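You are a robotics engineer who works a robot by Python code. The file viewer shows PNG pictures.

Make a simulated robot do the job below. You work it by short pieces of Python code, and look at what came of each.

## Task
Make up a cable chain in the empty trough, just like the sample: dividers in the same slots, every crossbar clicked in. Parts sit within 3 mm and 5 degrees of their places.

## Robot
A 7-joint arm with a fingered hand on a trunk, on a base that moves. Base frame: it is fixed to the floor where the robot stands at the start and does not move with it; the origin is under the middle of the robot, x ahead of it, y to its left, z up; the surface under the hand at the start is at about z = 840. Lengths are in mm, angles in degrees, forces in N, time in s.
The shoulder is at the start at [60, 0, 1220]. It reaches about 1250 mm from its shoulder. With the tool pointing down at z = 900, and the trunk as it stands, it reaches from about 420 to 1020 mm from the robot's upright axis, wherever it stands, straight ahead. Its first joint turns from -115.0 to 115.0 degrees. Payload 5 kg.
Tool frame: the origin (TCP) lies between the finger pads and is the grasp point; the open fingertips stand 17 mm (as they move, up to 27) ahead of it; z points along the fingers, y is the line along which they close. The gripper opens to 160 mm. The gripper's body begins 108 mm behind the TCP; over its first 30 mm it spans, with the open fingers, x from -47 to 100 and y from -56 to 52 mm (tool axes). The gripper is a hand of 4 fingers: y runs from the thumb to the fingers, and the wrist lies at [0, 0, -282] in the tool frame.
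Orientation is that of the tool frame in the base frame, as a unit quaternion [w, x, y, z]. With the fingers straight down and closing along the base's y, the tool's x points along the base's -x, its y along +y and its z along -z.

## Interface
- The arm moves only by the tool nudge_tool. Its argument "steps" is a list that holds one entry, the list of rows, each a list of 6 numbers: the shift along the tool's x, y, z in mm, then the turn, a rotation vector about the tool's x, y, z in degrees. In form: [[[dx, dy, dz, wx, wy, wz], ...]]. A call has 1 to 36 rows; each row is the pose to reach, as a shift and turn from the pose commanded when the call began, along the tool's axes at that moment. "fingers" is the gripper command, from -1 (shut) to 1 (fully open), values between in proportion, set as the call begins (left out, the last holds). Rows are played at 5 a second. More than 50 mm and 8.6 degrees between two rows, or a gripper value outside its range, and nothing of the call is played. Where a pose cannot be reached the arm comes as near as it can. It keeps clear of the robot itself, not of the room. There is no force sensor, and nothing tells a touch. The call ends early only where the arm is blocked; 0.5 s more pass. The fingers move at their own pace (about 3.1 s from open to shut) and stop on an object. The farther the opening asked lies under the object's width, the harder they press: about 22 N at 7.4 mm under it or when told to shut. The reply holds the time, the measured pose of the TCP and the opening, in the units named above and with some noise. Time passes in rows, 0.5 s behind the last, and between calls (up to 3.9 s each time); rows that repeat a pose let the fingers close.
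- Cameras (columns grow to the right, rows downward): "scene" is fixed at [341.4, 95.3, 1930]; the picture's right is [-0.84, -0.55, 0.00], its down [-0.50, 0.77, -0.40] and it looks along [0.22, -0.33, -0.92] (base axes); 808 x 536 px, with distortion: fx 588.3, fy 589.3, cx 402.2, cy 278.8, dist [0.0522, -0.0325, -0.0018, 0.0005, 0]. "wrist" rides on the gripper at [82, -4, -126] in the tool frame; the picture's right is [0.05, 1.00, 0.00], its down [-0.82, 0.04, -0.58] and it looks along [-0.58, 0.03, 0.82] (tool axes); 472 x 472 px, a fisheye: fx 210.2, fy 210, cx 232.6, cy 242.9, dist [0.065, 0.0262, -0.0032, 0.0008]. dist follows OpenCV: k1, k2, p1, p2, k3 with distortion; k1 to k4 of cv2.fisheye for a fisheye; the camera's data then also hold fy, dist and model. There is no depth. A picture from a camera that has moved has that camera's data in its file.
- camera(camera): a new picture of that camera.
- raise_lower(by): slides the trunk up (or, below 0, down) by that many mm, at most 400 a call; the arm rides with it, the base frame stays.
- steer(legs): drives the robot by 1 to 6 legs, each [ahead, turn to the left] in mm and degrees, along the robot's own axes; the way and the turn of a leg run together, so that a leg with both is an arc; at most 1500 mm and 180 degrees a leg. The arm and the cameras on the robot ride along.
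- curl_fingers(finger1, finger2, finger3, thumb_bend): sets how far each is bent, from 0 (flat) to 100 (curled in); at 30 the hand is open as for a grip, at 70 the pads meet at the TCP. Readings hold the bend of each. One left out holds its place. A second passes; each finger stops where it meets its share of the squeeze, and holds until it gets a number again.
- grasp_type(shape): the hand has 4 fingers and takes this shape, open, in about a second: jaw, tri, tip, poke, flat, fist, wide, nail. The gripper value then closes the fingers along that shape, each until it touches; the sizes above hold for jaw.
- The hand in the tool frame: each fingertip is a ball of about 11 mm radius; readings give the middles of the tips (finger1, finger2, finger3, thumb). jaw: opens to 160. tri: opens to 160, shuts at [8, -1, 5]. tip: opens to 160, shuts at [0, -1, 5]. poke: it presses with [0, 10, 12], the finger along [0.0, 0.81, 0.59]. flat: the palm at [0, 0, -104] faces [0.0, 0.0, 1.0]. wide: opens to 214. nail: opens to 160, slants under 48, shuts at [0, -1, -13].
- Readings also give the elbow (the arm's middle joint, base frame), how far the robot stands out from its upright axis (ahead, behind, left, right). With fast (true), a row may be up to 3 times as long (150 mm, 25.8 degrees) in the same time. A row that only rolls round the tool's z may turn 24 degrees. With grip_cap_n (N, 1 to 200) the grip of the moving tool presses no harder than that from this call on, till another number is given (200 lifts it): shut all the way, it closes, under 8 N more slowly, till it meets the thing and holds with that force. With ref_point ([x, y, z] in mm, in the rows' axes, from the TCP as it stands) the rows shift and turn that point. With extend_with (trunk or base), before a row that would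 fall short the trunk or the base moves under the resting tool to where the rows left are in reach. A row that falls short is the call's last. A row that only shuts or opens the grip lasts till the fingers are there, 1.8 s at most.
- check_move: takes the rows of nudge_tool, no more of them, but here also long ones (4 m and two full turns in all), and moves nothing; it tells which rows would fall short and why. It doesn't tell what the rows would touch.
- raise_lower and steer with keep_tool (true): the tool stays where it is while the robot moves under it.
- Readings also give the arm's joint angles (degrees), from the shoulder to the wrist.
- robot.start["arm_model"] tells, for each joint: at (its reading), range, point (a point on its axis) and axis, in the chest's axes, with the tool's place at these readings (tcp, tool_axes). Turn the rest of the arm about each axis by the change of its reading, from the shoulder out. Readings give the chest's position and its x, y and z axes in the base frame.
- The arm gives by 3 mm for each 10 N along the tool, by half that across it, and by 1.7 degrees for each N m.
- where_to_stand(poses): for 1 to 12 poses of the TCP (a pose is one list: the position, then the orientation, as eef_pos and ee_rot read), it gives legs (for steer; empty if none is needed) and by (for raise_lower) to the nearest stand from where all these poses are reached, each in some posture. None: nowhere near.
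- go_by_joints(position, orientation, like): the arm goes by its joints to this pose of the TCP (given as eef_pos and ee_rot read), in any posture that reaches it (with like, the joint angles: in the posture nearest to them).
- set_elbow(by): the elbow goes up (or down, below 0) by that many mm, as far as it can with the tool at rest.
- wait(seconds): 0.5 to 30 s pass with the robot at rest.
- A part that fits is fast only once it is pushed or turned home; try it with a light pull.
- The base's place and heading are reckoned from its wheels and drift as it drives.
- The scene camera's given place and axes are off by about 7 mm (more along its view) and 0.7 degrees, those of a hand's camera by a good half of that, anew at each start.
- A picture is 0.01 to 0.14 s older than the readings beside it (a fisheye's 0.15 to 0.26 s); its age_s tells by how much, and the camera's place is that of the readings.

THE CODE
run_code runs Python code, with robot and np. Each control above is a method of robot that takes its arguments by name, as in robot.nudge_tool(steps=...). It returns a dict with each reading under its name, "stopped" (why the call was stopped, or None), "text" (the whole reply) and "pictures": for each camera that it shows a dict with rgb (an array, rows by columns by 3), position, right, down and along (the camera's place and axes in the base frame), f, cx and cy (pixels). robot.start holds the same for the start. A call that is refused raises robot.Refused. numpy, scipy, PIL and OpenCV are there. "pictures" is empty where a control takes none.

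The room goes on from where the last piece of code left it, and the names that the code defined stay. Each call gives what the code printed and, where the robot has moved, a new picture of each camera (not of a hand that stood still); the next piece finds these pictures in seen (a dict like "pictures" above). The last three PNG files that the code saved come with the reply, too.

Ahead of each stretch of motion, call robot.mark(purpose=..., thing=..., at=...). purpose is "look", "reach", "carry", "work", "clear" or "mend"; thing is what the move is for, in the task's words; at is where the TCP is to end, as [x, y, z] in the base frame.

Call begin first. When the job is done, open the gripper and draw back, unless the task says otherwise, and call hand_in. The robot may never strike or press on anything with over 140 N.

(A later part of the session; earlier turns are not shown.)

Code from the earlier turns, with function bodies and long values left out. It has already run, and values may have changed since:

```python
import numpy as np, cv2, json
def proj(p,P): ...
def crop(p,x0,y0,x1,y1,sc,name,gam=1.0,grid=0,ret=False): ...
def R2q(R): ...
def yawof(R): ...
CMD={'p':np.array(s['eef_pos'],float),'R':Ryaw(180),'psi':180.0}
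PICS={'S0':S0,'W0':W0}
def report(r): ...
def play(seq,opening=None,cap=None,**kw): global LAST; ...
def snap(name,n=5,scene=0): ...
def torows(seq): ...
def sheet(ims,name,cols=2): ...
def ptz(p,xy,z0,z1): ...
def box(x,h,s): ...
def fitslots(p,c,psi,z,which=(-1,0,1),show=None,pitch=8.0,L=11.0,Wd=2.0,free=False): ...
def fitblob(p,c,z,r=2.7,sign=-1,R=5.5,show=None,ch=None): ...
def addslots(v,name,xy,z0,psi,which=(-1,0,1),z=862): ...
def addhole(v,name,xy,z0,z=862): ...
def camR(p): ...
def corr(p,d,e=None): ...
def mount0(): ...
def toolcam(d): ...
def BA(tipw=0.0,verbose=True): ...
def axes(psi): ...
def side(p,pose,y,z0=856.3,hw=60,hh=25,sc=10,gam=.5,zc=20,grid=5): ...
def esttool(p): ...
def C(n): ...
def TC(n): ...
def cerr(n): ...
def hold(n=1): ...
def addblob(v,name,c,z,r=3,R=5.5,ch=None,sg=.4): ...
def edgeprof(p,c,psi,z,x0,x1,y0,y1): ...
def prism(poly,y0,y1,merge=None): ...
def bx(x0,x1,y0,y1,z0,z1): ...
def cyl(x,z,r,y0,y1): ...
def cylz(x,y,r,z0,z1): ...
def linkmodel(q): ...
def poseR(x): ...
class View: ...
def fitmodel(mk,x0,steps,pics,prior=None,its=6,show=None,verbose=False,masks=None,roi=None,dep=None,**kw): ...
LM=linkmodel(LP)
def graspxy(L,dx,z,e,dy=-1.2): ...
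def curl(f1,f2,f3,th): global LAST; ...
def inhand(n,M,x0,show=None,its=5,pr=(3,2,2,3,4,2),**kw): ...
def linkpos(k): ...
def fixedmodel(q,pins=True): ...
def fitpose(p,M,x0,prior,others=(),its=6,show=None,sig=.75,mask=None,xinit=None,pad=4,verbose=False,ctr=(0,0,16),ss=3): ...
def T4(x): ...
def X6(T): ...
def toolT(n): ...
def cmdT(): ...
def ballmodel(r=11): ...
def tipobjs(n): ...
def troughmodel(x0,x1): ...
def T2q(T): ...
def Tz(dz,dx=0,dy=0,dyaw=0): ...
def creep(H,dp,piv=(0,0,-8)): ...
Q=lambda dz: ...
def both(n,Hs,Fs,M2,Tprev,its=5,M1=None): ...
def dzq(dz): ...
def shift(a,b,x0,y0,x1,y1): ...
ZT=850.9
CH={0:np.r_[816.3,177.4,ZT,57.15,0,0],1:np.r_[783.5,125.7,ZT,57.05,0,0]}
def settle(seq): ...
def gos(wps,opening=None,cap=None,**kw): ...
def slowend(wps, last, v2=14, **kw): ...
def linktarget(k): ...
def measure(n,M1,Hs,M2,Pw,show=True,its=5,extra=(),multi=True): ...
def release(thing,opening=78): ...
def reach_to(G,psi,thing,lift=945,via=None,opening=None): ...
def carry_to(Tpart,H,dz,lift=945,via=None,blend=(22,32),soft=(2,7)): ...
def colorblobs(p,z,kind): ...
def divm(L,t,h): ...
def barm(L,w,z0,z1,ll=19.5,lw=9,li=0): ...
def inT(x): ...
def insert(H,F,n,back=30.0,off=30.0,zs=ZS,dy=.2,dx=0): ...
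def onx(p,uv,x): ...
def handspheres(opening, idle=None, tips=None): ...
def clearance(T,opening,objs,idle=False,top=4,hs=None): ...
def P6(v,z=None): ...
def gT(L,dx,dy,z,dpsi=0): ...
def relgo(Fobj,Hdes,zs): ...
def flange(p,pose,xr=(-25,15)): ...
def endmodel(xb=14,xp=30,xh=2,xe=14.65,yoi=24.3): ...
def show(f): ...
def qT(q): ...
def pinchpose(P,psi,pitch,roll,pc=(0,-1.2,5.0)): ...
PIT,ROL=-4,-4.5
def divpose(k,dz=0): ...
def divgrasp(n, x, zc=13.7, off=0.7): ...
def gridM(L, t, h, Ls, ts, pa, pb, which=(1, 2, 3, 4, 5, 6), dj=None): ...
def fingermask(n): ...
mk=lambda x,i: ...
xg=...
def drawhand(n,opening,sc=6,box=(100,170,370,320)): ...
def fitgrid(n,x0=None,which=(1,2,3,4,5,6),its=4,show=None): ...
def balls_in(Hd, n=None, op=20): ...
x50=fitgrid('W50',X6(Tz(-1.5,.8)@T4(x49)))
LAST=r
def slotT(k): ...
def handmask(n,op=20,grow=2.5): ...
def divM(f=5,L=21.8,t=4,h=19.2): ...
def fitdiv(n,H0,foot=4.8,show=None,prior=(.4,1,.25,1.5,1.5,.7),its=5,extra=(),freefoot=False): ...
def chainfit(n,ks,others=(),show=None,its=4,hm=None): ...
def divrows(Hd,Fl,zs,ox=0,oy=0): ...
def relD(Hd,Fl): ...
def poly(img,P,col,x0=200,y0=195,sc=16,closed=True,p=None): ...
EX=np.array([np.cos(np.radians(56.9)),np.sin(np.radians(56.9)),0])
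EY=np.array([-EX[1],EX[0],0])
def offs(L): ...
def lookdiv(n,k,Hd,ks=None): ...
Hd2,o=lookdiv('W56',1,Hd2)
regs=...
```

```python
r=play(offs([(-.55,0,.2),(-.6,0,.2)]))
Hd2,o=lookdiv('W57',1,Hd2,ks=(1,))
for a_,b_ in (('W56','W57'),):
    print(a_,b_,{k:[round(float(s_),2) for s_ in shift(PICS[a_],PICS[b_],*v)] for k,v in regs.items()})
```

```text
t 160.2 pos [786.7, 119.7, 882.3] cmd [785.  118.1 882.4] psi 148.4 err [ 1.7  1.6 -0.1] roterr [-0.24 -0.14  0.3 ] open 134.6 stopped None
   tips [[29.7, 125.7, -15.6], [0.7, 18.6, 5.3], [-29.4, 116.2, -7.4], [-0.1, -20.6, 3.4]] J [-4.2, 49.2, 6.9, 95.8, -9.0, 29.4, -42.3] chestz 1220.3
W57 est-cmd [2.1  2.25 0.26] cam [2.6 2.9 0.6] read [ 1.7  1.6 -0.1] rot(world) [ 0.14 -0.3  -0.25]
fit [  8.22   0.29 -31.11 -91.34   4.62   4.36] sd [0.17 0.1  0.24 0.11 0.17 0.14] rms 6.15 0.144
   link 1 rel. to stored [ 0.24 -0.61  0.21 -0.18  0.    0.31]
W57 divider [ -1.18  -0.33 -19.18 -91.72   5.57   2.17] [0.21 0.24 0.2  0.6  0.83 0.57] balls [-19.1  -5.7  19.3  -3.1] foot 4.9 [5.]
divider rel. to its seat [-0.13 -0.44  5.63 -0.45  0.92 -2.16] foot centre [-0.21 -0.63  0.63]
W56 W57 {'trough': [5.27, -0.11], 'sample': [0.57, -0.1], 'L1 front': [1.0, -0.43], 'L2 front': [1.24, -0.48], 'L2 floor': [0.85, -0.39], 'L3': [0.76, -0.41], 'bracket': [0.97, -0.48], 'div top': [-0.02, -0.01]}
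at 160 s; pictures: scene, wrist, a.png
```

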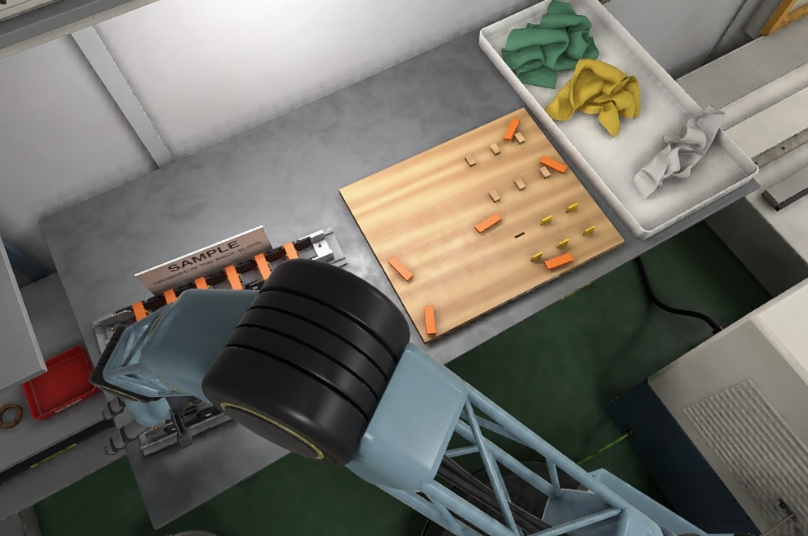

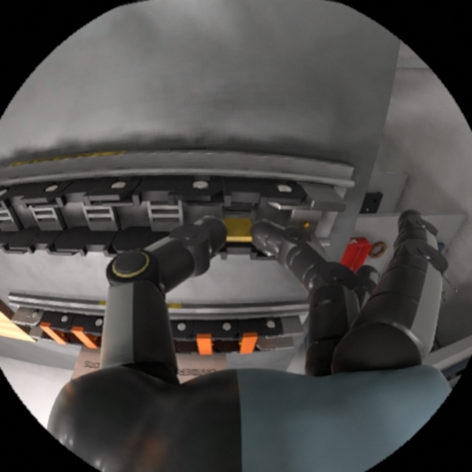

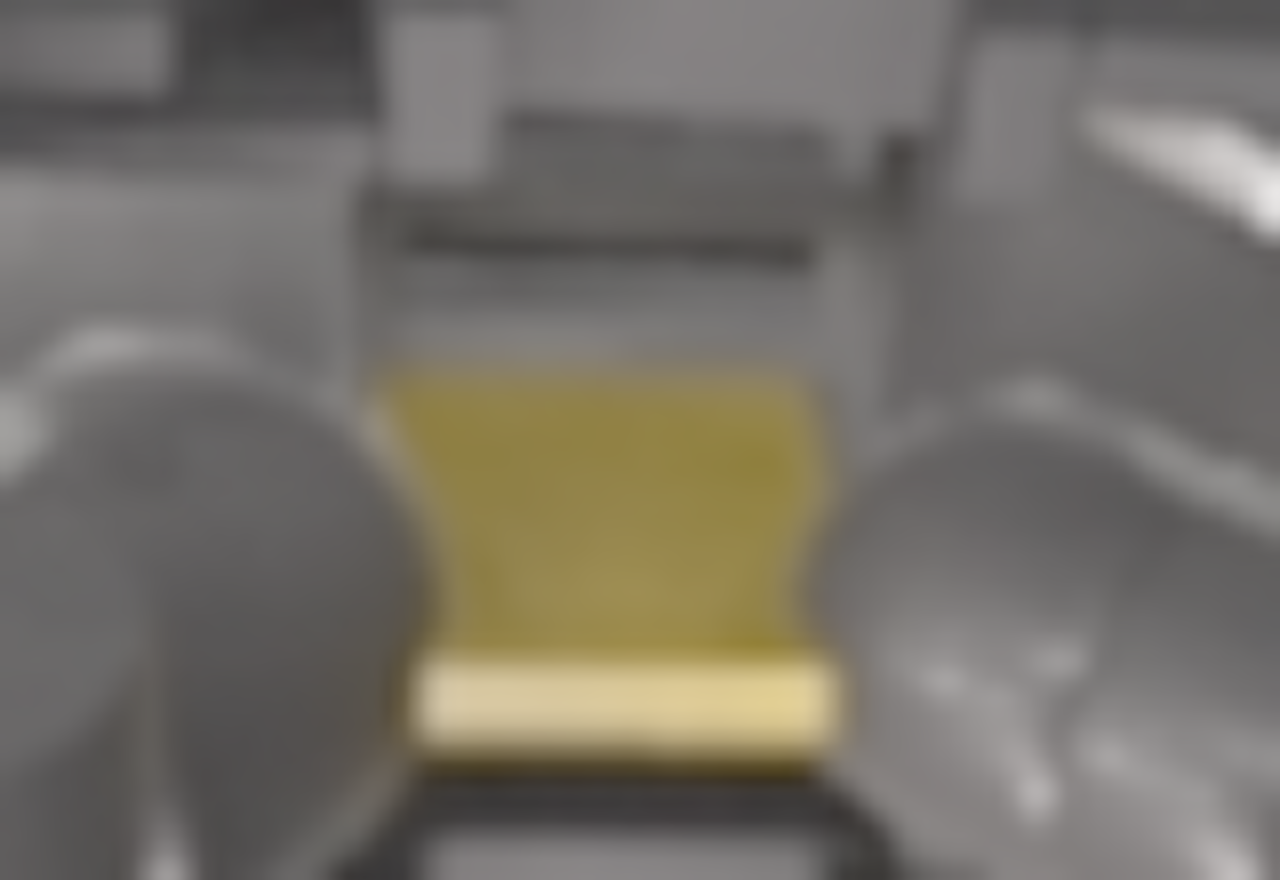

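```python
from scipy.ndimage import map_coordinates
def footedge(n,Fl,zf,verbose=True):
    # yellow-ness profile across the foot's front edge, laid onto the plane zf above the floor plate, in link coordinates
    p=TC(n); im=p['rgb']; Yl=(im[...,0]+im[...,1])/2-im[...,2]; T=T4(Fl); out=[]
    ys=np.arange(-12,0,.05)
    for xs in (np.arange(-8,-2,.5),np.arange(2,8,.5)):
        P=np.stack(np.broadcast_arrays(xs[:,None],ys[None,:],7.04+zf,1.),-1)@T.T; uv=proj(p,P[...,:3])
        g=map_coordinates(Yl,[uv[...,1],uv[...,0]],order=3).mean(0); hi=g[:30].mean(); lo=g[-30:].mean()
        i=np.argmax(g<(hi+lo)/2); out.append(ys[i]+6)
    xs=np.arange(-16,16,.05); ends=[]
    P=np.stack(np.broadcast_arrays(xs[None,:],(np.mean(out)-6-np.array([1.2,1.6,2.0]))[:,None],7.04+zf,1.),-1)@T.T; uv=proj(p,P[...,:3])
    g=map_coordinates(Yl,[uv[...,1],uv[...,0]],order=3).mean(0); hi=g[250:390].mean(); lo=min(g[:30].mean(),g[-30:].mean()); k=np.nonzero(g>(hi+lo)/2)[0]
    if verbose: print(n,'front edge off (left,right)',np.round(out,2),'ends',xs[k[[0,-1]]].round(2),'mid',xs[k[[0,-1]]].mean().round(2))
    return np.mean(out),xs[k[[0,-1]]].mean(),(out[1]-out[0])
for n,Fl,zf in (('W53',[9.02,.5,-33.25,-90.62,3.75,4.76],2.0),('W54',[8.29,1.21,-31.07,-91.26,4.52,4.36],0),('W55',[8.7,1.07,-30.73,-91.3,4.58,4.3],0),('W56',[7.78,.99,-31.06,-91.37,4.55,4.2],.2),('W57',o[1],.4)): footedge(n,np.array(Fl),zf)
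im=PICS['W57']['rgb']; print(np.round(im[205:224,230:246].mean(1)))
```

```text
W53 front edge off (left,right) [-0.1  -0.15] ends [-12.   10.5] mid -0.75
W54 front edge off (left,right) [0.3  0.45] ends [-11.2  11.4] mid 0.1
W55 front edge off (left,right) [0.15 0.35] ends [-11.15  11.45] mid 0.15
W56 front edge off (left,right) [0.45 0.6 ] ends [-11.35  11.3 ] mid -0.02
W57 front edge off (left,right) [0.6  0.65] ends [-11.9  10.4] mid -0.75
[[40. 39. 38.]
 [39. 37. 36.]
 [38. 36. 35.]
 [38. 36. 34.]
 [32. 30. 29.]
 [23. 22. 21.]
 [33. 32. 31.]
 [42. 41. 40.]
 [45. 44. 44.]
 [53. 51. 51.]
 [61. 59. 57.]
 [65. 61. 57.]
 [68. 62. 49.]
 [75. 64. 39.]
 [81. 66. 29.]
 [83. 67. 22.]
 [83. 66. 19.]
 [83. 66. 19.]
 [83. 66. 19.]]
at 160 s; pictures: none, as the robot has not moved
```

```python
def chan(p,kind):
    q=dict(p); im=p['rgb']
    g=im@np.array([.299,.587,.114]) if kind=='Y' else 60+((im[...,0]+im[...,1])/2-im[...,2])
    q['rgb']=np.repeat(g[...,None],3,2); return q
for n,x0 in (('W47',xg[7:13]),('W48',xg[13:19]),('W50',x50)):
    for kind,sig in (('Y',.7),('C',1.2)):
        mk=lambda x,i:[([bx(-x[2]/2,x[2]/2,-x[3]/2,x[3]/2,0,19.2)],X6(T4(x0)@Tz(0,x[0],x[1])))]+([([bx(-11.7,11.7,-2.7,2.7,-.01,.01)],x0)] if kind=='Y' else [])
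        x,sd,rms=fitmodel(mk,[0,0,21.8,4],[.3,.3,.4,.3],[chan(TC(n),kind)],prior=[1,1,1,.01 if kind=='C' else .5],its=4,sig=sig,masks=[fingermask(n)])
        print(n,kind,x.round(2),sd.round(2),rms)
im=PICS['W57']['rgb']; Yl=(im[...,0]+im[...,1])/2-im[...,2]; Y=im@np.array([.299,.587,.114])
np.set_printoptions(linewidth=250)
print(np.round(Yl[215:226,218:257]).astype(int)); print(np.round(Y[207:226,218:257]).astype(int))
```

```text
W47 Y [ 0.06 -0.   21.65  4.12] [0.12 0.09 0.23 0.17] [2.97]
W47 C [-0.22 -0.22 21.28  4.  ] [0.28 0.2  0.47 0.01] [1.75]
W48 Y [ 0.01 -0.07 21.92  4.17] [0.09 0.08 0.16 0.16] [2.84]
W48 C [-0.14 -0.29 21.63  4.  ] [0.18 0.2  0.34 0.01] [2.22]
W50 Y [-0.03 -0.01 21.8   3.98] [0.11 0.06 0.18 0.13] [4.07]
W50 C [-0.1  -0.55 21.52  4.  ] [0.23 0.22 0.45 0.01] [3.17]
[[ 1  1  1  1  2  2  2  3  2  3  3  3  3  3  3  3  3  3  2  2  2  2  2  3  2  2  2  2  1  1  1  1  2  2  2  2  2  2  2]
 [ 1  1  1  2  3  4  5  6  6  6  6  7  7  7  7  7  7  7  6  6  6  6  6  6  6  6  6  5  5  5  4  4  3  2  2  2  2  2  2]
 [ 1  1  1  2  5  9 13 15 17 17 17 17 17 17 17 17 17 17 16 16 15 15 15 15 15 15 15 14 14 14 12 10  7  4  3  2  2  2  1]
 [ 1  1  2  4  8 16 23 29 31 32 32 33 33 33 32 32 32 32 32 31 30 30 29 30 30 29 29 29 29 27 25 21 14  7  4  2  2  2  1]
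 [ 1  1  2  4 10 21 32 40 44 45 46 46 46 46 46 46 46 46 45 45 44 44 44 44 44 44 44 44 43 42 39 33 23 12  6  2  2  2  2]
 [ 1  1  2  4 11 22 35 45 50 52 52 52 52 53 52 52 53 53 53 53 52 52 53 53 53 52 53 53 52 52 50 43 31 17  7  3  2  2  1]
 [ 1  1  2  4 10 21 34 45 51 53 54 54 54 54 54 55 55 55 55 55 55 56 56 56 56 56 57 56 57 56 55 49 37 21  9  3  2  1  1]
 [ 1  1  1  3  8 17 29 41 49 53 54 54 54 54 54 54 55 55 55 56 56 56 57 57 57 57 57 57 58 57 56 52 41 25 11  4  2  2  2]
 [ 1  1  1  2  5 12 23 35 45 51 54 54 54 54 54 54 55 55 55 56 56 56 57 57 57 57 57 57 57 57 57 53 44 28 14  6  3  2  2]
 [ 1  1  1  2  3  8 17 28 41 49 53 54 54 53 53 54 54 55 55 55 56 56 57 57 58 57 57 57 57 57 57 54 45 30 15  7  3  2  2]
 [ 1  1  1  1  2  5 12 23 35 46 51 53 53 53 53 53 54 54 55 55 56 56 56 57 57 58 57 57 57 58 57 54 45 30 16  7  4  2  2]]
[[61 61 60 53 37 28 30 31 31 32 33 34 34 34 36 38 38 38 38 38 38 38 38 37 36 36 35 35 35 35 34 34 34 34 33 32 29 26 27]
 [60 61 59 51 35 29 29 28 26 27 29 31 32 33 34 36 38 37 38 39 38 38 38 37 36 35 35 34 34 34 34 34 35 35 35 34 32 29 29]
 [59 59 57 49 36 31 30 26 22 22 24 25 27 27 28 29 30 31 32 33 32 32 32 32 31 31 30 30 30 30 30 30 33 38 40 38 36 34 33]
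 [57 57 57 51 38 34 31 26 22 21 21 20 20 20 20 20 21 22 23 24 24 24 24 24 24 23 21 22 23 23 23 23 28 41 47 45 41 39 37]
 [55 56 57 52 41 37 36 36 37 37 36 33 31 30 30 31 32 32 33 34 33 33 33 34 34 31 30 30 30 28 27 26 32 47 55 52 46 43 40]
 [53 54 56 53 43 40 38 40 41 42 41 39 38 37 36 38 39 40 40 41 41 42 43 43 44 44 43 43 43 42 41 42 44 54 59 56 50 46 41]
 [50 52 54 53 45 42 40 40 42 42 41 41 40 40 40 41 42 42 43 44 45 46 46 48 49 49 50 49 49 49 49 49 51 56 60 57 53 49 42]
 [48 49 53 53 47 44 43 45 48 48 48 49 50 50 50 50 51 51 51 51 51 52 53 54 53 53 54 53 53 52 52 53 54 57 61 59 55 50 43]
 [46 48 52 53 47 45 47 51 55 56 57 58 59 60 61 61 61 61 61 60 60 59 59 59 58 57 57 57 56 55 55 55 56 59 61 60 56 50 43]
 [45 47 51 54 48 46 48 52 56 59 60 62 63 63 65 66 66 66 65 64 63 60 59 58 58 57 57 57 56 56 57 58 58 59 60 60 56 48 42]
 [47 47 52 56 50 48 50 53 57 60 61 62 63 64 65 66 66 65 66 65 63 61 59 59 59 58 59 58 59 59 59 59 59 59 59 60 56 48 42]
 [51 51 55 58 52 52 53 56 60 62 64 64 65 65 66 66 66 66 65 64 64 64 64 64 64 64 64 64 65 64 64 62 59 56 57 59 56 47 42]
 [50 55 61 62 56 58 58 59 62 63 64 65 66 66 65 66 66 66 65 65 65 66 66 66 67 67 67 68 68 68 67 66 59 53 54 57 55 46 43]
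 [44 49 57 61 62 67 65 61 62 64 65 65 66 67 66 66 66 66 65 65 65 66 67 67 67 67 68 69 69 69 69 68 61 53 53 56 54 47 46]
 [39 41 47 54 64 74 70 64 63 63 64 64 65 66 66 66 66 66 65 65 65 66 67 67 67 66 67 68 68 68 68 68 63 56 53 55 55 53 52]
 [39 38 39 45 58 72 71 66 63 63 64 64 64 64 64 65 65 65 65 65 65 66 67 67 66 66 67 66 66 66 67 68 64 57 53 55 57 58 54]
 [39 38 38 40 47 60 67 67 64 63 63 63 63 63 64 65 65 65 66 66 66 67 68 67 67 66 66 65 64 64 65 67 65 58 53 54 55 52 47]
 [39 38 37 37 40 47 59 64 65 64 64 64 64 64 64 65 66 66 67 67 67 67 68 67 67 66 66 65 64 64 65 67 67 60 53 50 48 44 41]
 [39 38 37 37 36 39 48 58 63 64 64 64 64 64 64 65 66 67 68 68 69 69 68 68 68 68 67 67 66 66 66 67 67 62 53 46 43 41 40]]
at 160 s; pictures: none, as the robot has not moved
```

```python
r=play(offs([(.6,-.6,0),(.65,-.65,0)]))
snap('W58',10); cerr('W58')
o=chainfit('W58',(1,),others=[(divM(4.9),Hd2)])
footedge('W58',o[1],.4)
print({k:[round(float(s_),2) for s_ in shift(PICS['W57'],PICS['W58'],*v)] for k,v in regs.items()})
crop(C('W58'),200,195,280,250,16,'a.png',gam=.5)
```

```text
t 160.7 pos [787.3, 119.3, 882.2] cmd [785.9 118.3 882.4] psi 148.4 err [ 1.4  1.  -0.2] roterr [-0.24 -0.14  0.3 ] open 134.6 stopped None
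   tips [[29.7, 125.7, -15.6], [0.7, 18.6, 5.3], [-29.4, 116.2, -7.4], [-0.1, -20.6, 3.4]] J [-4.1, 49.3, 6.9, 95.7, -9.0, 29.5, -42.4] chestz 1220.3
W58 est-cmd [ 1.72  1.75 -0.37] cam [ 2.1  2.5 -0.5] read [ 1.4  1.  -0.2] rot(world) [ 0.11 -0.24 -0.25]
fit [  8.17   0.23 -31.16 -91.33   4.52   4.31] sd [0.15 0.1  0.23 0.11 0.17 0.14] rms 6.29 0.143
   link 1 rel. to stored [ 0.3  -1.24 -0.45 -0.17 -0.03  0.3 ]
W58 front edge off (left,right) [0.6  0.65] ends [-11.95  10.35] mid -0.8
{'trough': [-0.09, -0.0], 'sample': [0.02, -0.02], 'L1 front': [0.04, 0.03], 'L2 front': [-0.01, -0.01], 'L2 floor': [0.03, -0.0], 'L3': [-0.01, 0.0], 'bracket': [0.01, -0.03], 'div top': [0.01, -0.0]}
at 161 s; pictures: scene, wrist, a.png
```

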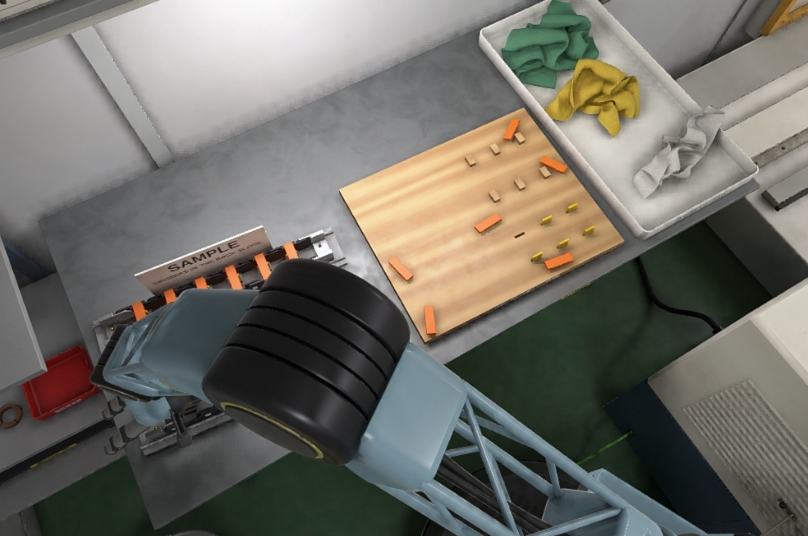

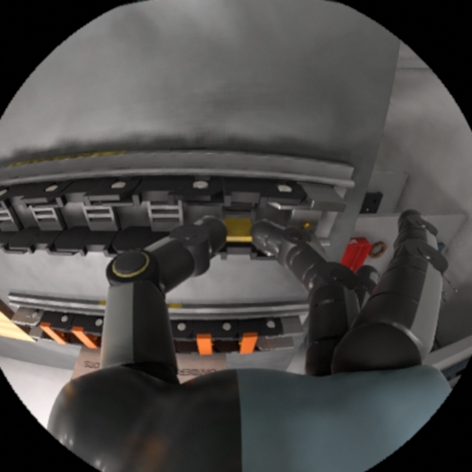

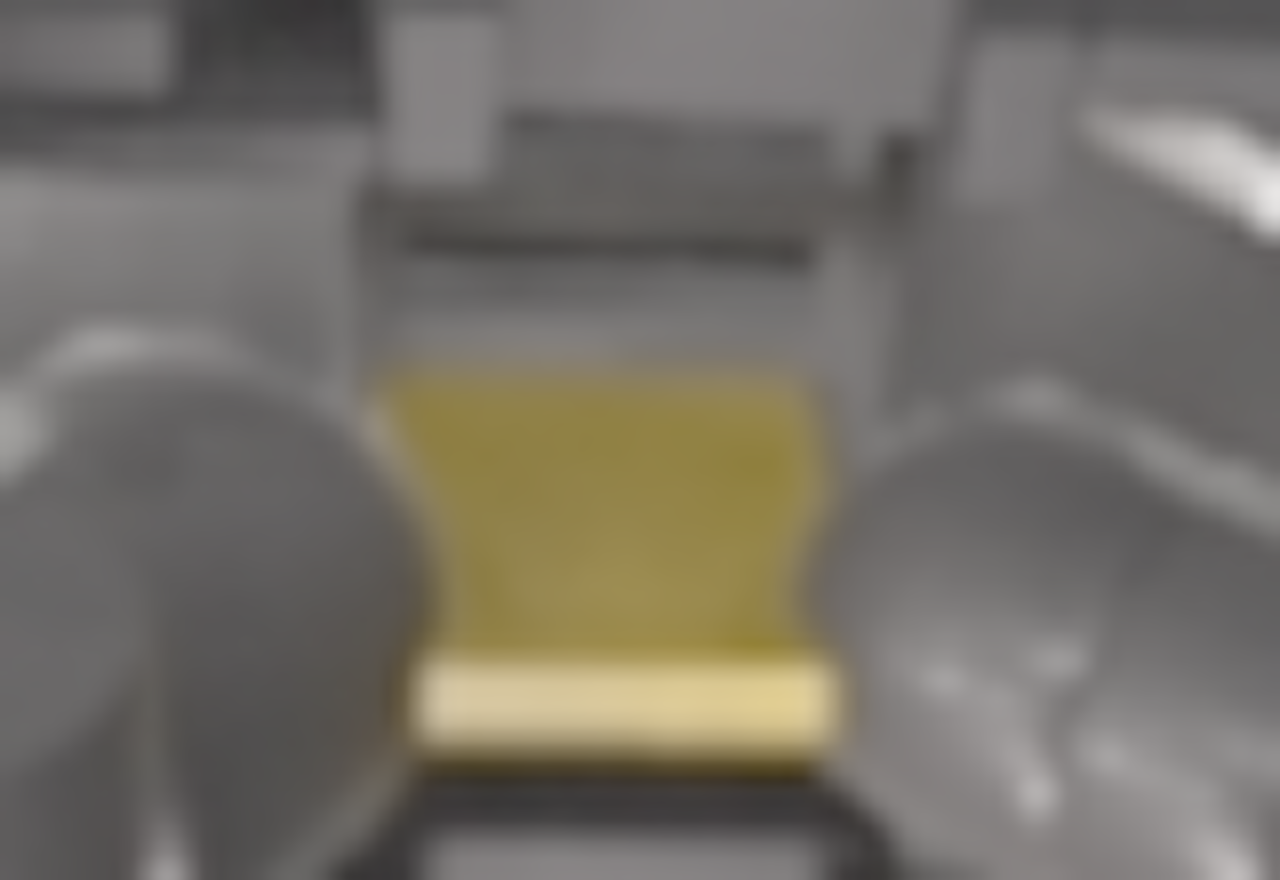

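```python
print(PICS['W58'].get('age_s'))
def pause(s=.5):
    global LAST
    LAST=robot.wait(seconds=s); report(LAST)
pause()
snap('W59',10); cerr('W59')
o=chainfit('W59',(1,),others=[(divM(4.9),Hd2)])
footedge('W59',o[1],.4)
print({k:[round(float(s_),2) for s_ in shift(PICS['W58'],PICS['W59'],*v)] for k,v in regs.items()})
crop(C('W59'),200,195,280,250,16,'a.png',gam=.5)
```

```text
0.227
t 161.2 pos [787.3, 119.3, 882.3] cmd [785.9 118.3 882.4] psi 148.4 err [ 1.4  1.  -0.1] roterr [-0.24 -0.14  0.3 ] open 134.6 stopped None
   tips [[29.7, 125.7, -15.6], [0.7, 18.6, 5.3], [-29.4, 116.2, -7.4], [-0.1, -20.6, 3.4]] J [-4.1, 49.3, 6.9, 95.7, -9.0, 29.5, -42.4] chestz 1220.4
W59 est-cmd [ 1.72  1.76 -0.28] cam [ 2.1  2.6 -0.4] read [ 1.4  1.  -0.1] rot(world) [ 0.12 -0.24 -0.26]
fit [  8.67   0.13 -31.14 -91.28   4.58   4.17] sd [0.17 0.11 0.25 0.12 0.18 0.14] rms 5.97 0.141
   link 1 rel. to stored [ 0.4  -0.73 -0.37 -0.12  0.02  0.16]
W59 front edge off (left,right) [0.4 0.5] ends [-12.05  10.45] mid -0.8
{'trough': [-0.66, -0.94], 'sample': [0.08, -0.11], 'L1 front': [0.53, -0.56], 'L2 front': [-0.11, -0.83], 'L2 floor': [-0.02, -0.73], 'L3': [-0.2, -0.76], 'bracket': [0.41, -0.81], 'div top': [0.02, 0.04]}
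at 161 s; pictures: scene, wrist, a.png
```

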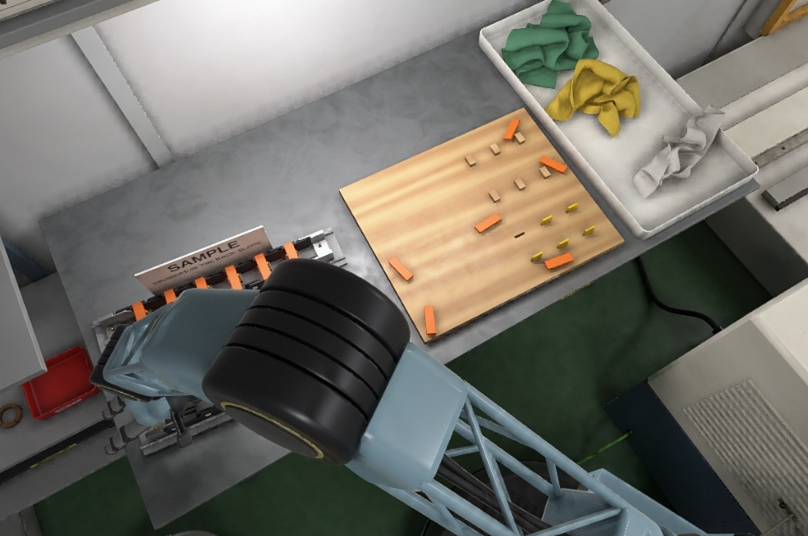

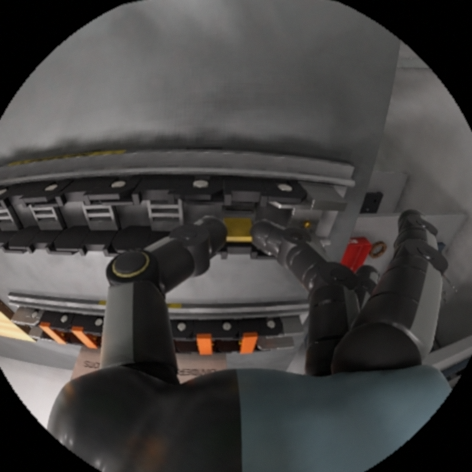

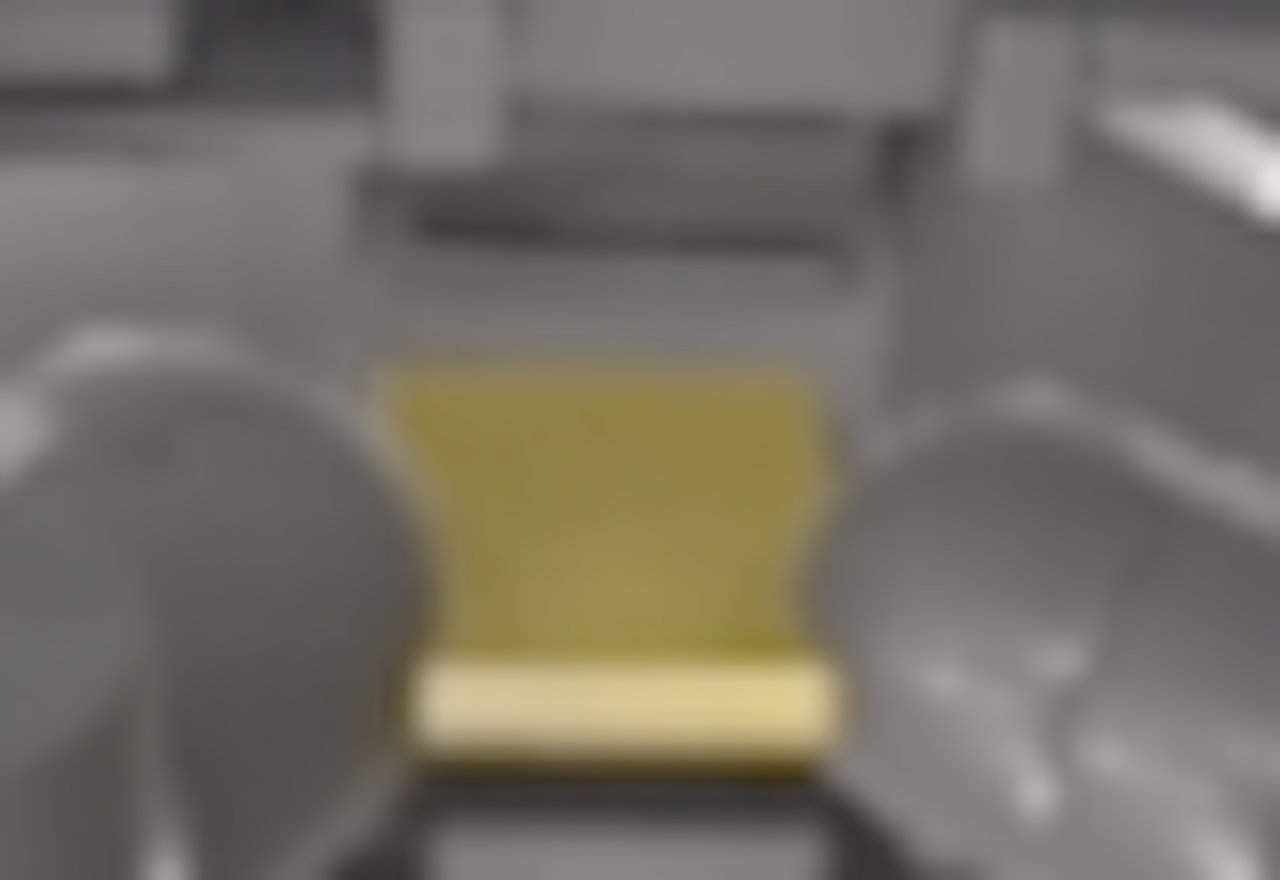

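```python
Fl=o[1].copy()
Hf=X6(T4(Fl)@T4(np.array([-.8,-8+.1,7.44,-.2,.3,-1.5])))   # foot centre in the tool frame
def footrows(Hf,Fl,L,roll=0):
    # L: (x, y, z, tilt): the leading (thumb-side) end of the foot relative to its place on the rim, and the tilt
    Tc=cmdT(); out=[]
    for x,y,z,th in L:
        D=Tz(7.04+z,-11+x,-8+y)@T4(np.array([0,0,0,0,-th,roll]))@Tz(0,11)
        out.append(T2q(Tc@T4(Fl)@D@np.linalg.inv(T4(Hf))))
    return out
seq=footrows(Hf,Fl,[(-.3,0,1.2,1.3),(.5,0,1.3,3.2),(1.0,0,1.2,4),(1.0,0,1.2,4),(1.0,0,1.2,4)],roll=-1.5)
print(np.round(seq[-1],2)); r=play(seq)
snap('W60',10); cerr('W60')
o=chainfit('W60',(1,2),others=[(divM(4.9),Hd2)])
def relF(Hf,Fl):
    D=np.linalg.inv(T4(Fl)@Tz(7.04,0,-8))@T4(Hf); print('foot',X6(D).round(2),'lead end',((D@[-11,0,0,1])[:3]+[11,0,0]).round(2)); return D
relF(Hf,o[1])
crop(C('W60'),200,195,280,250,16,'a.png',gam=.5)
```

```text
[786.02 118.24 883.8  148.3   -4.07  -8.55]
t 162.4 pos [786.8, 118.7, 884.1] cmd [786.  118.2 883.8] psi 148.3 err [0.8 0.5 0.3] roterr [ 0.09 -0.11  0.05] open 134.6 stopped None
   tips [[29.7, 125.7, -15.6], [0.1, 19.5, 6.4], [-29.4, 116.2, -7.4], [-0.1, -20.6, 3.4]] J [-0.6, 48.7, 9.9, 98.0, -7.9, 25.3, -45.0] chestz 1220.3
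W60 est-cmd [0.57 1.48 0.4 ] cam [0.4 2.5 0.5] read [0.8 0.5 0.3] rot(world) [-0.16 -0.11 -0.1 ]
fit [  8.38   2.32 -31.26 -91.4    8.51   4.38] sd [0.17 0.11 0.26 0.13 0.18 0.15] rms 5.88 0.142
   link 1 rel. to stored [-0.49 -0.4   1.5  -0.18 -0.06  0.35]
fit [  9.94  61.58 -23.27 -92.43   8.26   3.82] sd [0.17 0.18 0.33 0.11 0.15 0.11] rms 8.94 0.267
   link 2 rel. to stored [-0.5  -0.45  0.56 -0.88 -0.38 -0.06]
foot [ 0.89  0.49  0.78  0.22 -3.61 -1.72] lead end [0.91 0.45 0.08]
at 162 s; pictures: scene, wrist, a.png
```

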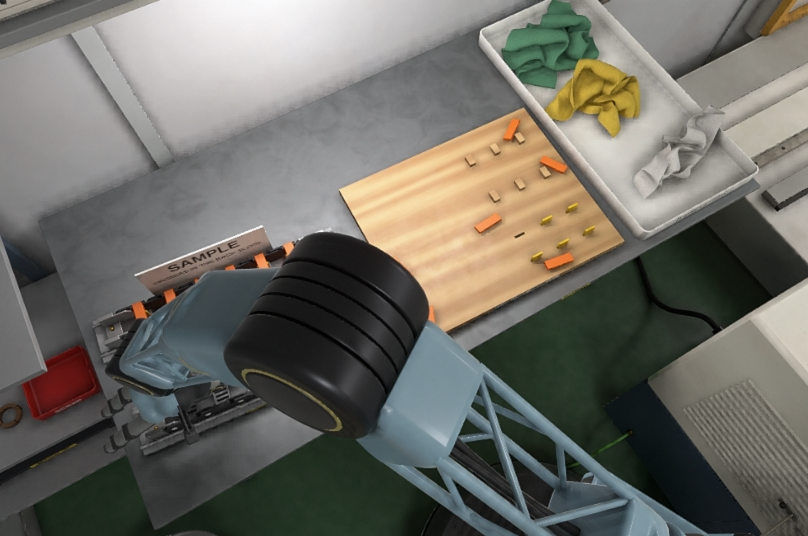

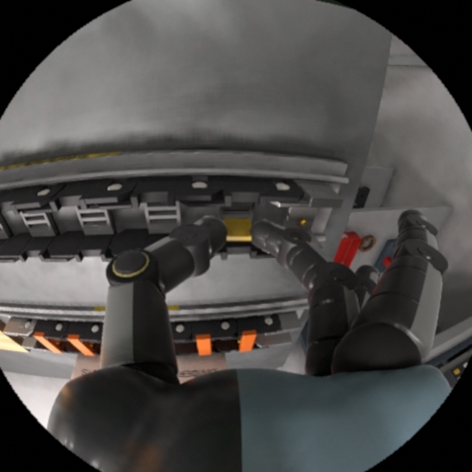

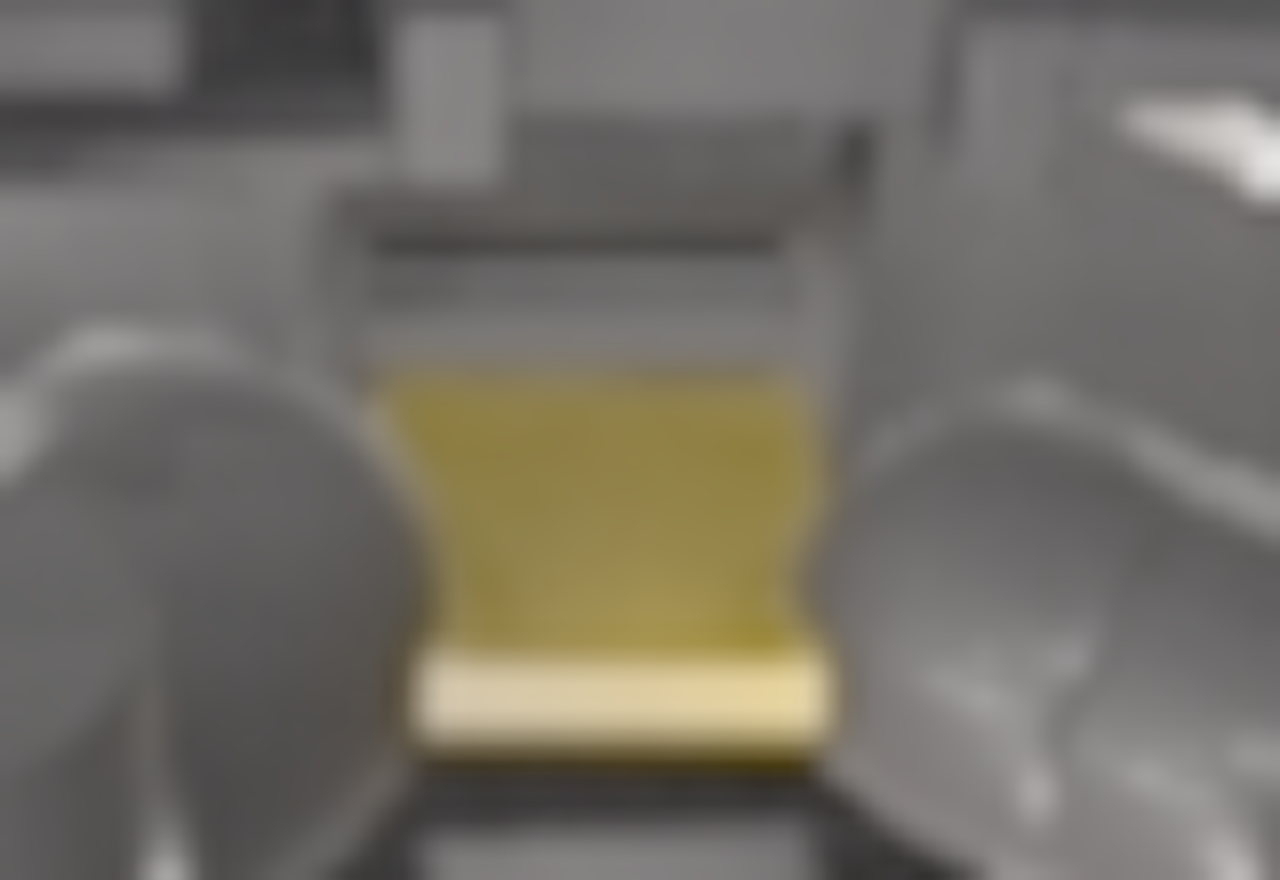

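```python
L=[(0,-.7,0),(0,-1.3,-.2),(0,-.5,-.45),(0,.3,-.7),(0,-.5,-.95),(0,-1.2,-1.2),(0,-.5,-1.5),(0,.1,-1.8),(0,-.5,-2.3),(0,-.5,-2.8),(0,-.5,-2.8),(0,-.5,-2.8)]
r=play(offs(L))
snap('W61',10); cerr('W61')
o0=o; o=chainfit('W61',(1,2,3),others=[(divM(4.9),Hd2)])
relF(Hf,o[1])
print({k:[round(float(s_),2) for s_ in shift(PICS['W60'],PICS['W61'],*v)] for k,v in regs.items()})
crop(C('W61'),200,195,280,250,16,'a.png',gam=.5)
```

```text
t 164.8 pos [785.8, 120.6, 880.8] cmd [786.4 118.  881. ] psi 148.3 err [-0.6  2.6 -0.2] roterr [ 0.06 -0.22  0.04] open 134.6 stopped None
   tips [[29.7, 125.7, -15.6], [0.1, 19.5, 6.4], [-29.4, 116.2, -7.4], [-0.1, -20.6, 3.4]] J [-0.7, 49.0, 9.8, 97.9, -8.0, 25.1, -44.9] chestz 1220.3
W61 est-cmd [-0.47  2.48 -0.44] cam [-0.3  2.3 -0.7] read [-0.6  2.6 -0.2] rot(world) [-0.21 -0.13 -0.11]
fit [  8.9    1.81 -28.57 -90.88   8.54   4.45] sd [0.15 0.1  0.21 0.11 0.17 0.14] rms 6.64 0.145
   link 1 rel. to stored [-0.14  1.21  0.55  0.32  0.03  0.29]
fit [  9.45  61.03 -19.67 -91.37   8.77   4.4 ] sd [0.15 0.15 0.28 0.1  0.13 0.09] rms 6.17 0.164
   link 2 rel. to stored [-0.23  0.23  0.62  0.13  0.23  0.31]
fit [ 11.14 120.12 -11.13 -91.55   8.54   4.21] sd [0.1  0.14 0.14 0.07 0.11 0.07] rms 6.34 0.166
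   link 3 rel. to stored [ 0.26 -0.07  0.27 -0.13 -0.02  0.15]
foot [ 0.72 -0.26 -1.91 -0.29 -3.67 -1.72] lead end [ 0.74 -0.2  -2.62]
Traceback (most recent call last):
  File "code106", line 6, in <module>
    print({k:[round(float(s_),2) for s_ in shift(PICS['W60'],PICS['W61'],*v)] for k,v in regs.items()})
                                           ~~~~~^^^^^^^^^^^^^^^^^^^^^^^^^^^^
  File "code42", line 6, in shift
    M=np.eye(2,3,dtype=np.float32); _,M=cv2.findTransformECC(A,Bm,M,cv2.MOTION_TRANSLATION,(3,100,1e-6),m,1); return M[:,2].round(2)
                                        ~~~~~~~~~~~~~~~~~~~~^^^^^^^^^^^^^^^^^^^^^^^^^^^^^^^^^^^^^^^^^^^^^^^^
cv2.error: OpenCV(4.12.0) /io/opencv/modules/video/src/ecc.cpp:589: error: (-7:Iterations do not converge) The algorithm stopped before its convergence. The correlation is going to be minimized. Images may be uncorrelated or non-overlapped in function 'findTransformECC'
at 165 s; pictures: scene, wrist
```

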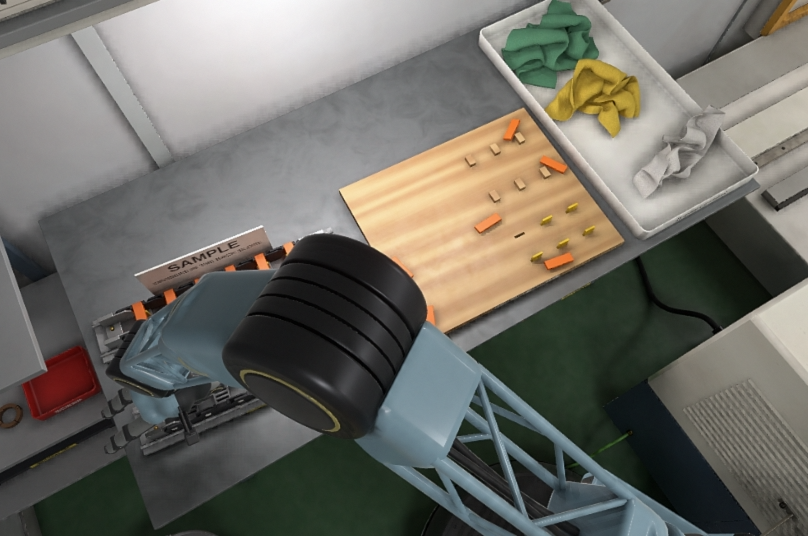

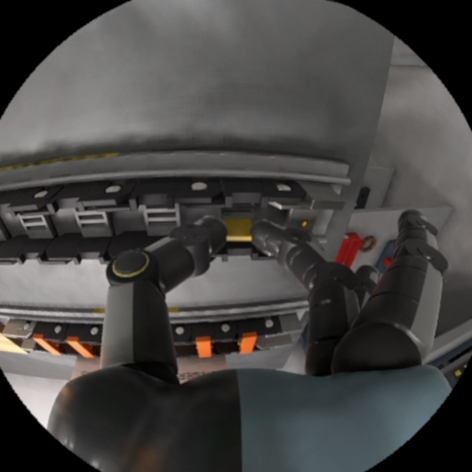

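```python
print(shift(PICS['W60'],PICS['W61'],222,232,256,246))
sheet([crop(C(n),200,195,280,250,11,None,gam=.5,ret=True) for n in ('W60','W61')],'a.png',1)
```

```text
[0.06 0.02]
at 165 s; pictures: a.png
```

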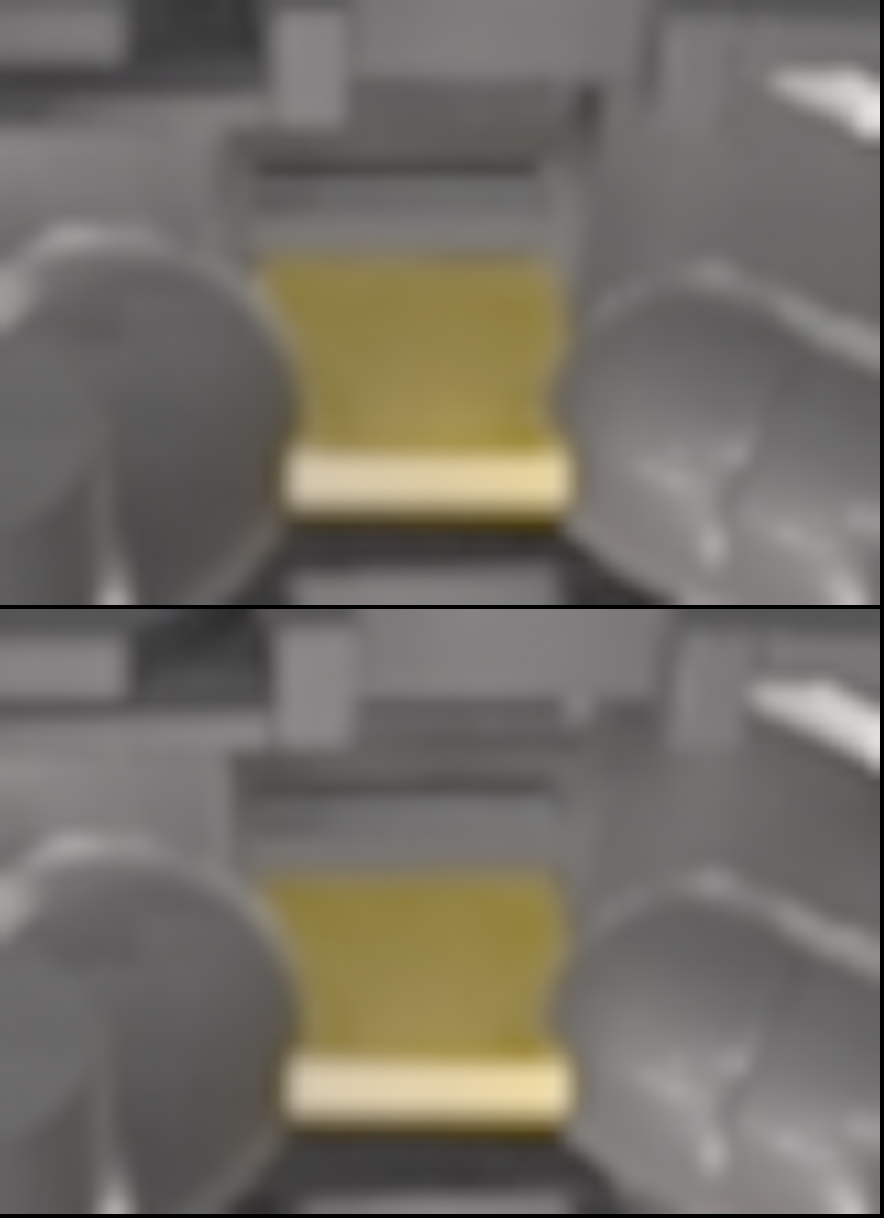

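```python
robot.mark(purpose='work',thing='divider',at=[786,118,876])
seq=footrows(Hf,o[1],[(.1,-.2,-2.8,3.7),(-.3,-.2,-3.2,3.2),(-.3,-.15,-4,2.2),(-.1,-.1,-5,1.2),(0,-.1,-6.2,.4),(0,-.1,-7.3,0),(0,-.1,-7.3,0),(0,-.1,-7.3,0)],roll=-1.2)
for q in seq: q[3]=CMD['psi']
r=play(seq)
snap('W62',10); cerr('W62')
o=chainfit('W62',(1,2,3),others=[(divM(4.9),Hd2)])
relF(Hf,o[1])
print(shift(PICS['W61'],PICS['W62'],222,232,256,246))
crop(C('W62'),180,185,300,260,11,'a.png',gam=.5)
```

```text
t 166.5 pos [787.0, 119.9, 876.3] cmd [786.9 118.6 875.8] psi 148.3 err [0.1 1.3 0.5] roterr [-0.11 -0.24 -0.17] open 134.6 stopped None
   tips [[29.7, 125.7, -15.6], [0.4, 19.2, 5.5], [-29.4, 116.2, -7.4], [-0.1, -20.6, 3.4]] J [-3.3, 50.0, 7.7, 95.3, -8.8, 29.3, -43.1] chestz 1220.4
W62 est-cmd [0.81 1.93 0.74] cam [1.5 2.6 0.9] read [0.1 1.3 0.5] rot(world) [-0.04 -0.26  0.08]
fit [  8.54   1.11 -25.17 -90.63   5.11   3.84] sd [0.16 0.1  0.23 0.11 0.17 0.14] rms 5.55 0.132
   link 1 rel. to stored [-0.42 -0.06 -0.07  0.74  0.08  0.19]
fit [ 10.23  60.43 -19.01 -91.28   5.3    3.84] sd [0.14 0.14 0.27 0.09 0.13 0.1 ] rms 7.13 0.198
   link 2 rel. to stored [-0.28 -0.02  0.8   0.38  0.24  0.25]
fit [ 11.66 120.34 -14.74 -91.53   5.22   3.71] sd [0.09 0.13 0.13 0.07 0.11 0.08] rms 7.22 0.187
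   link 3 rel. to stored [-0.14 -0.81 -0.23  0.04  0.14  0.14]
foot [ 0.54 -0.2  -5.52 -0.81 -0.27 -1.11] lead end [ 0.55 -0.04 -5.57]
[-0.01  0.4 ]
at 167 s; pictures: scene, wrist, a.png
```

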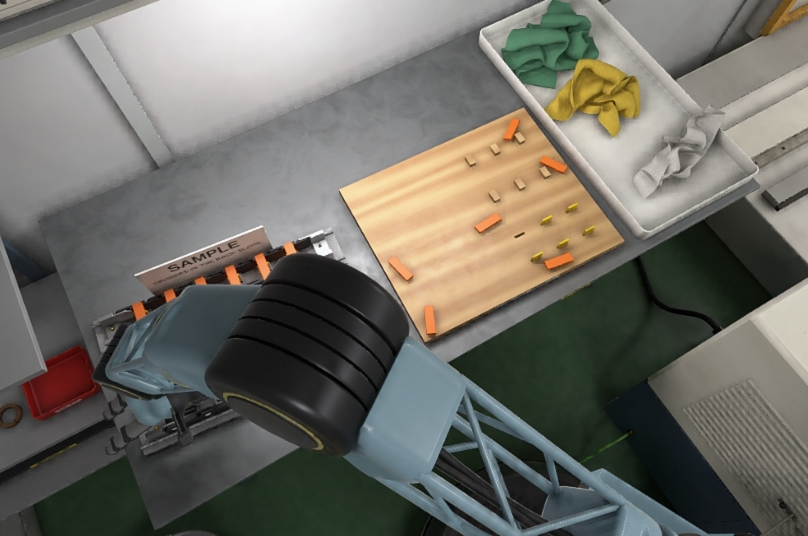

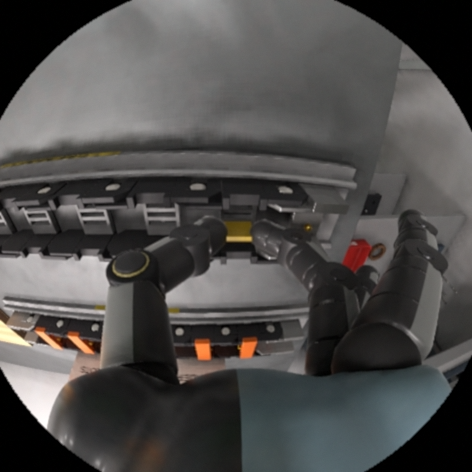

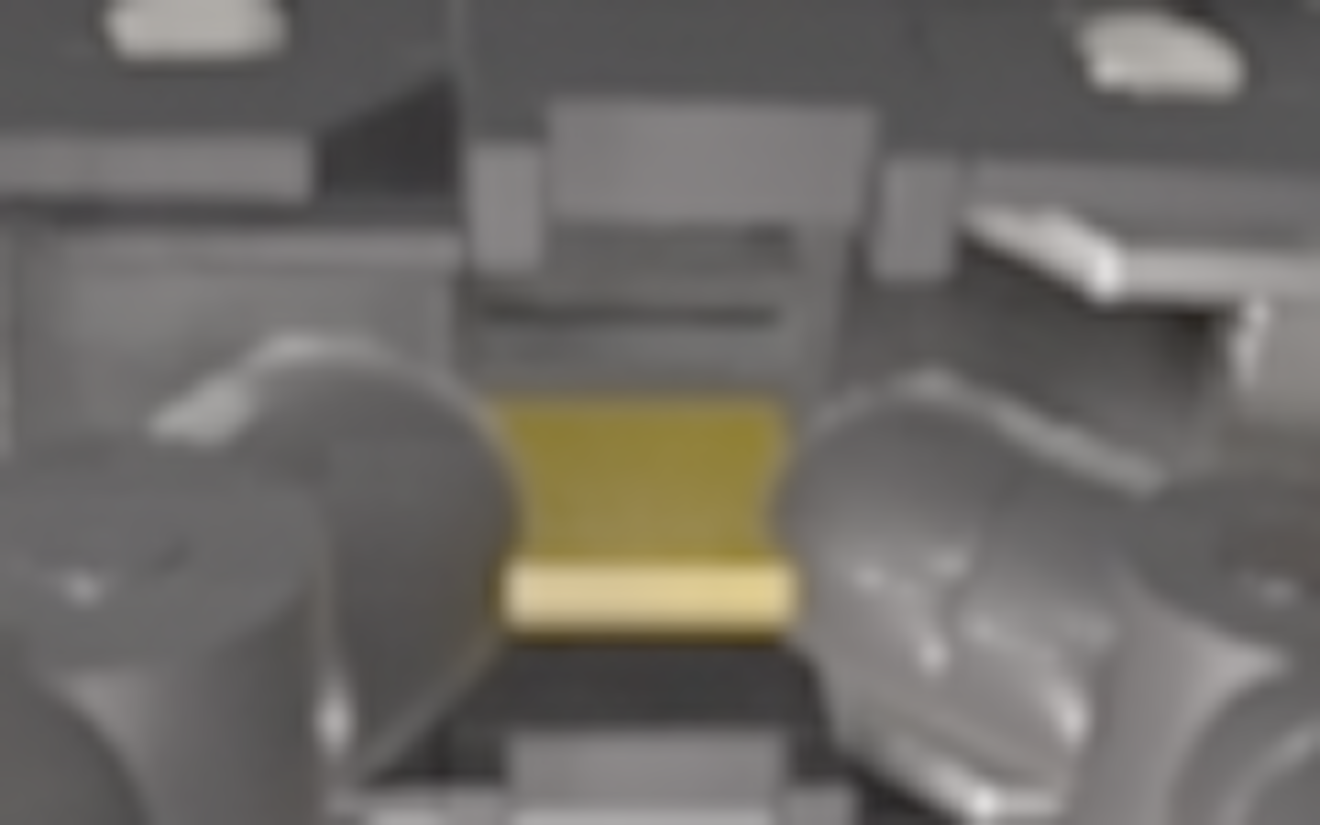

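```python
CH[1]=X6(toolT('W62')@T4(o[1])); CH[1][2]=ZT; CH[1][4:]=0; print(CH[1].round(2))
G0=np.array([452.4,-508.1,858.0,60.93,0,0])
def DVpose(k): return X6(T4(G0)@Tz(0,-62*((k-1)//2),60*(k%2)))
def divpose(k,dz=0,zc=15.8,off=.8):
    d=DVpose(k); psi=d[3]+90; a=np.radians(psi)
    return pinchpose([d[0]+off*np.cos(a),d[1]+off*np.sin(a),d[2]+zc+dz],psi,PIT,ROL,pc=(0,-.6,5))
def letgo(thing):
    p=hold()[0]; robot.mark(purpose='clear',thing=thing,at=[round(p[0]),round(p[1]),905])
    return curl(0,62.5,0,62)
r=letgo('divider')
snap('W63',6); print(shift(PICS['W62'],PICS['W63'],229,233,249,243))
crop(C('W63'),180,185,300,260,11,'a.png',gam=.5)
```

```text
[782.42 125.11 850.9   57.74   0.     0.  ]
t 167.8 pos [787.1, 120.2, 874.3] cmd [786.9 118.6 875.8] psi 148.3 err [ 0.2  1.6 -1.5] roterr [-0.26  0.04 -0.04] open 141.7 stopped None
   tips [[29.5, 126.9, -16.6], [0.0, 27.3, 5.8], [-30.0, 119.9, -9.6], [0.7, -26.1, 3.6]] J [-3.2, 50.1, 7.7, 95.3, -8.8, 29.1, -43.2] chestz 1220.3
   bend [0.0, 62.0, 6.0, 62.0]
[-4.61  1.71]
at 168 s; pictures: scene, wrist, a.png
```

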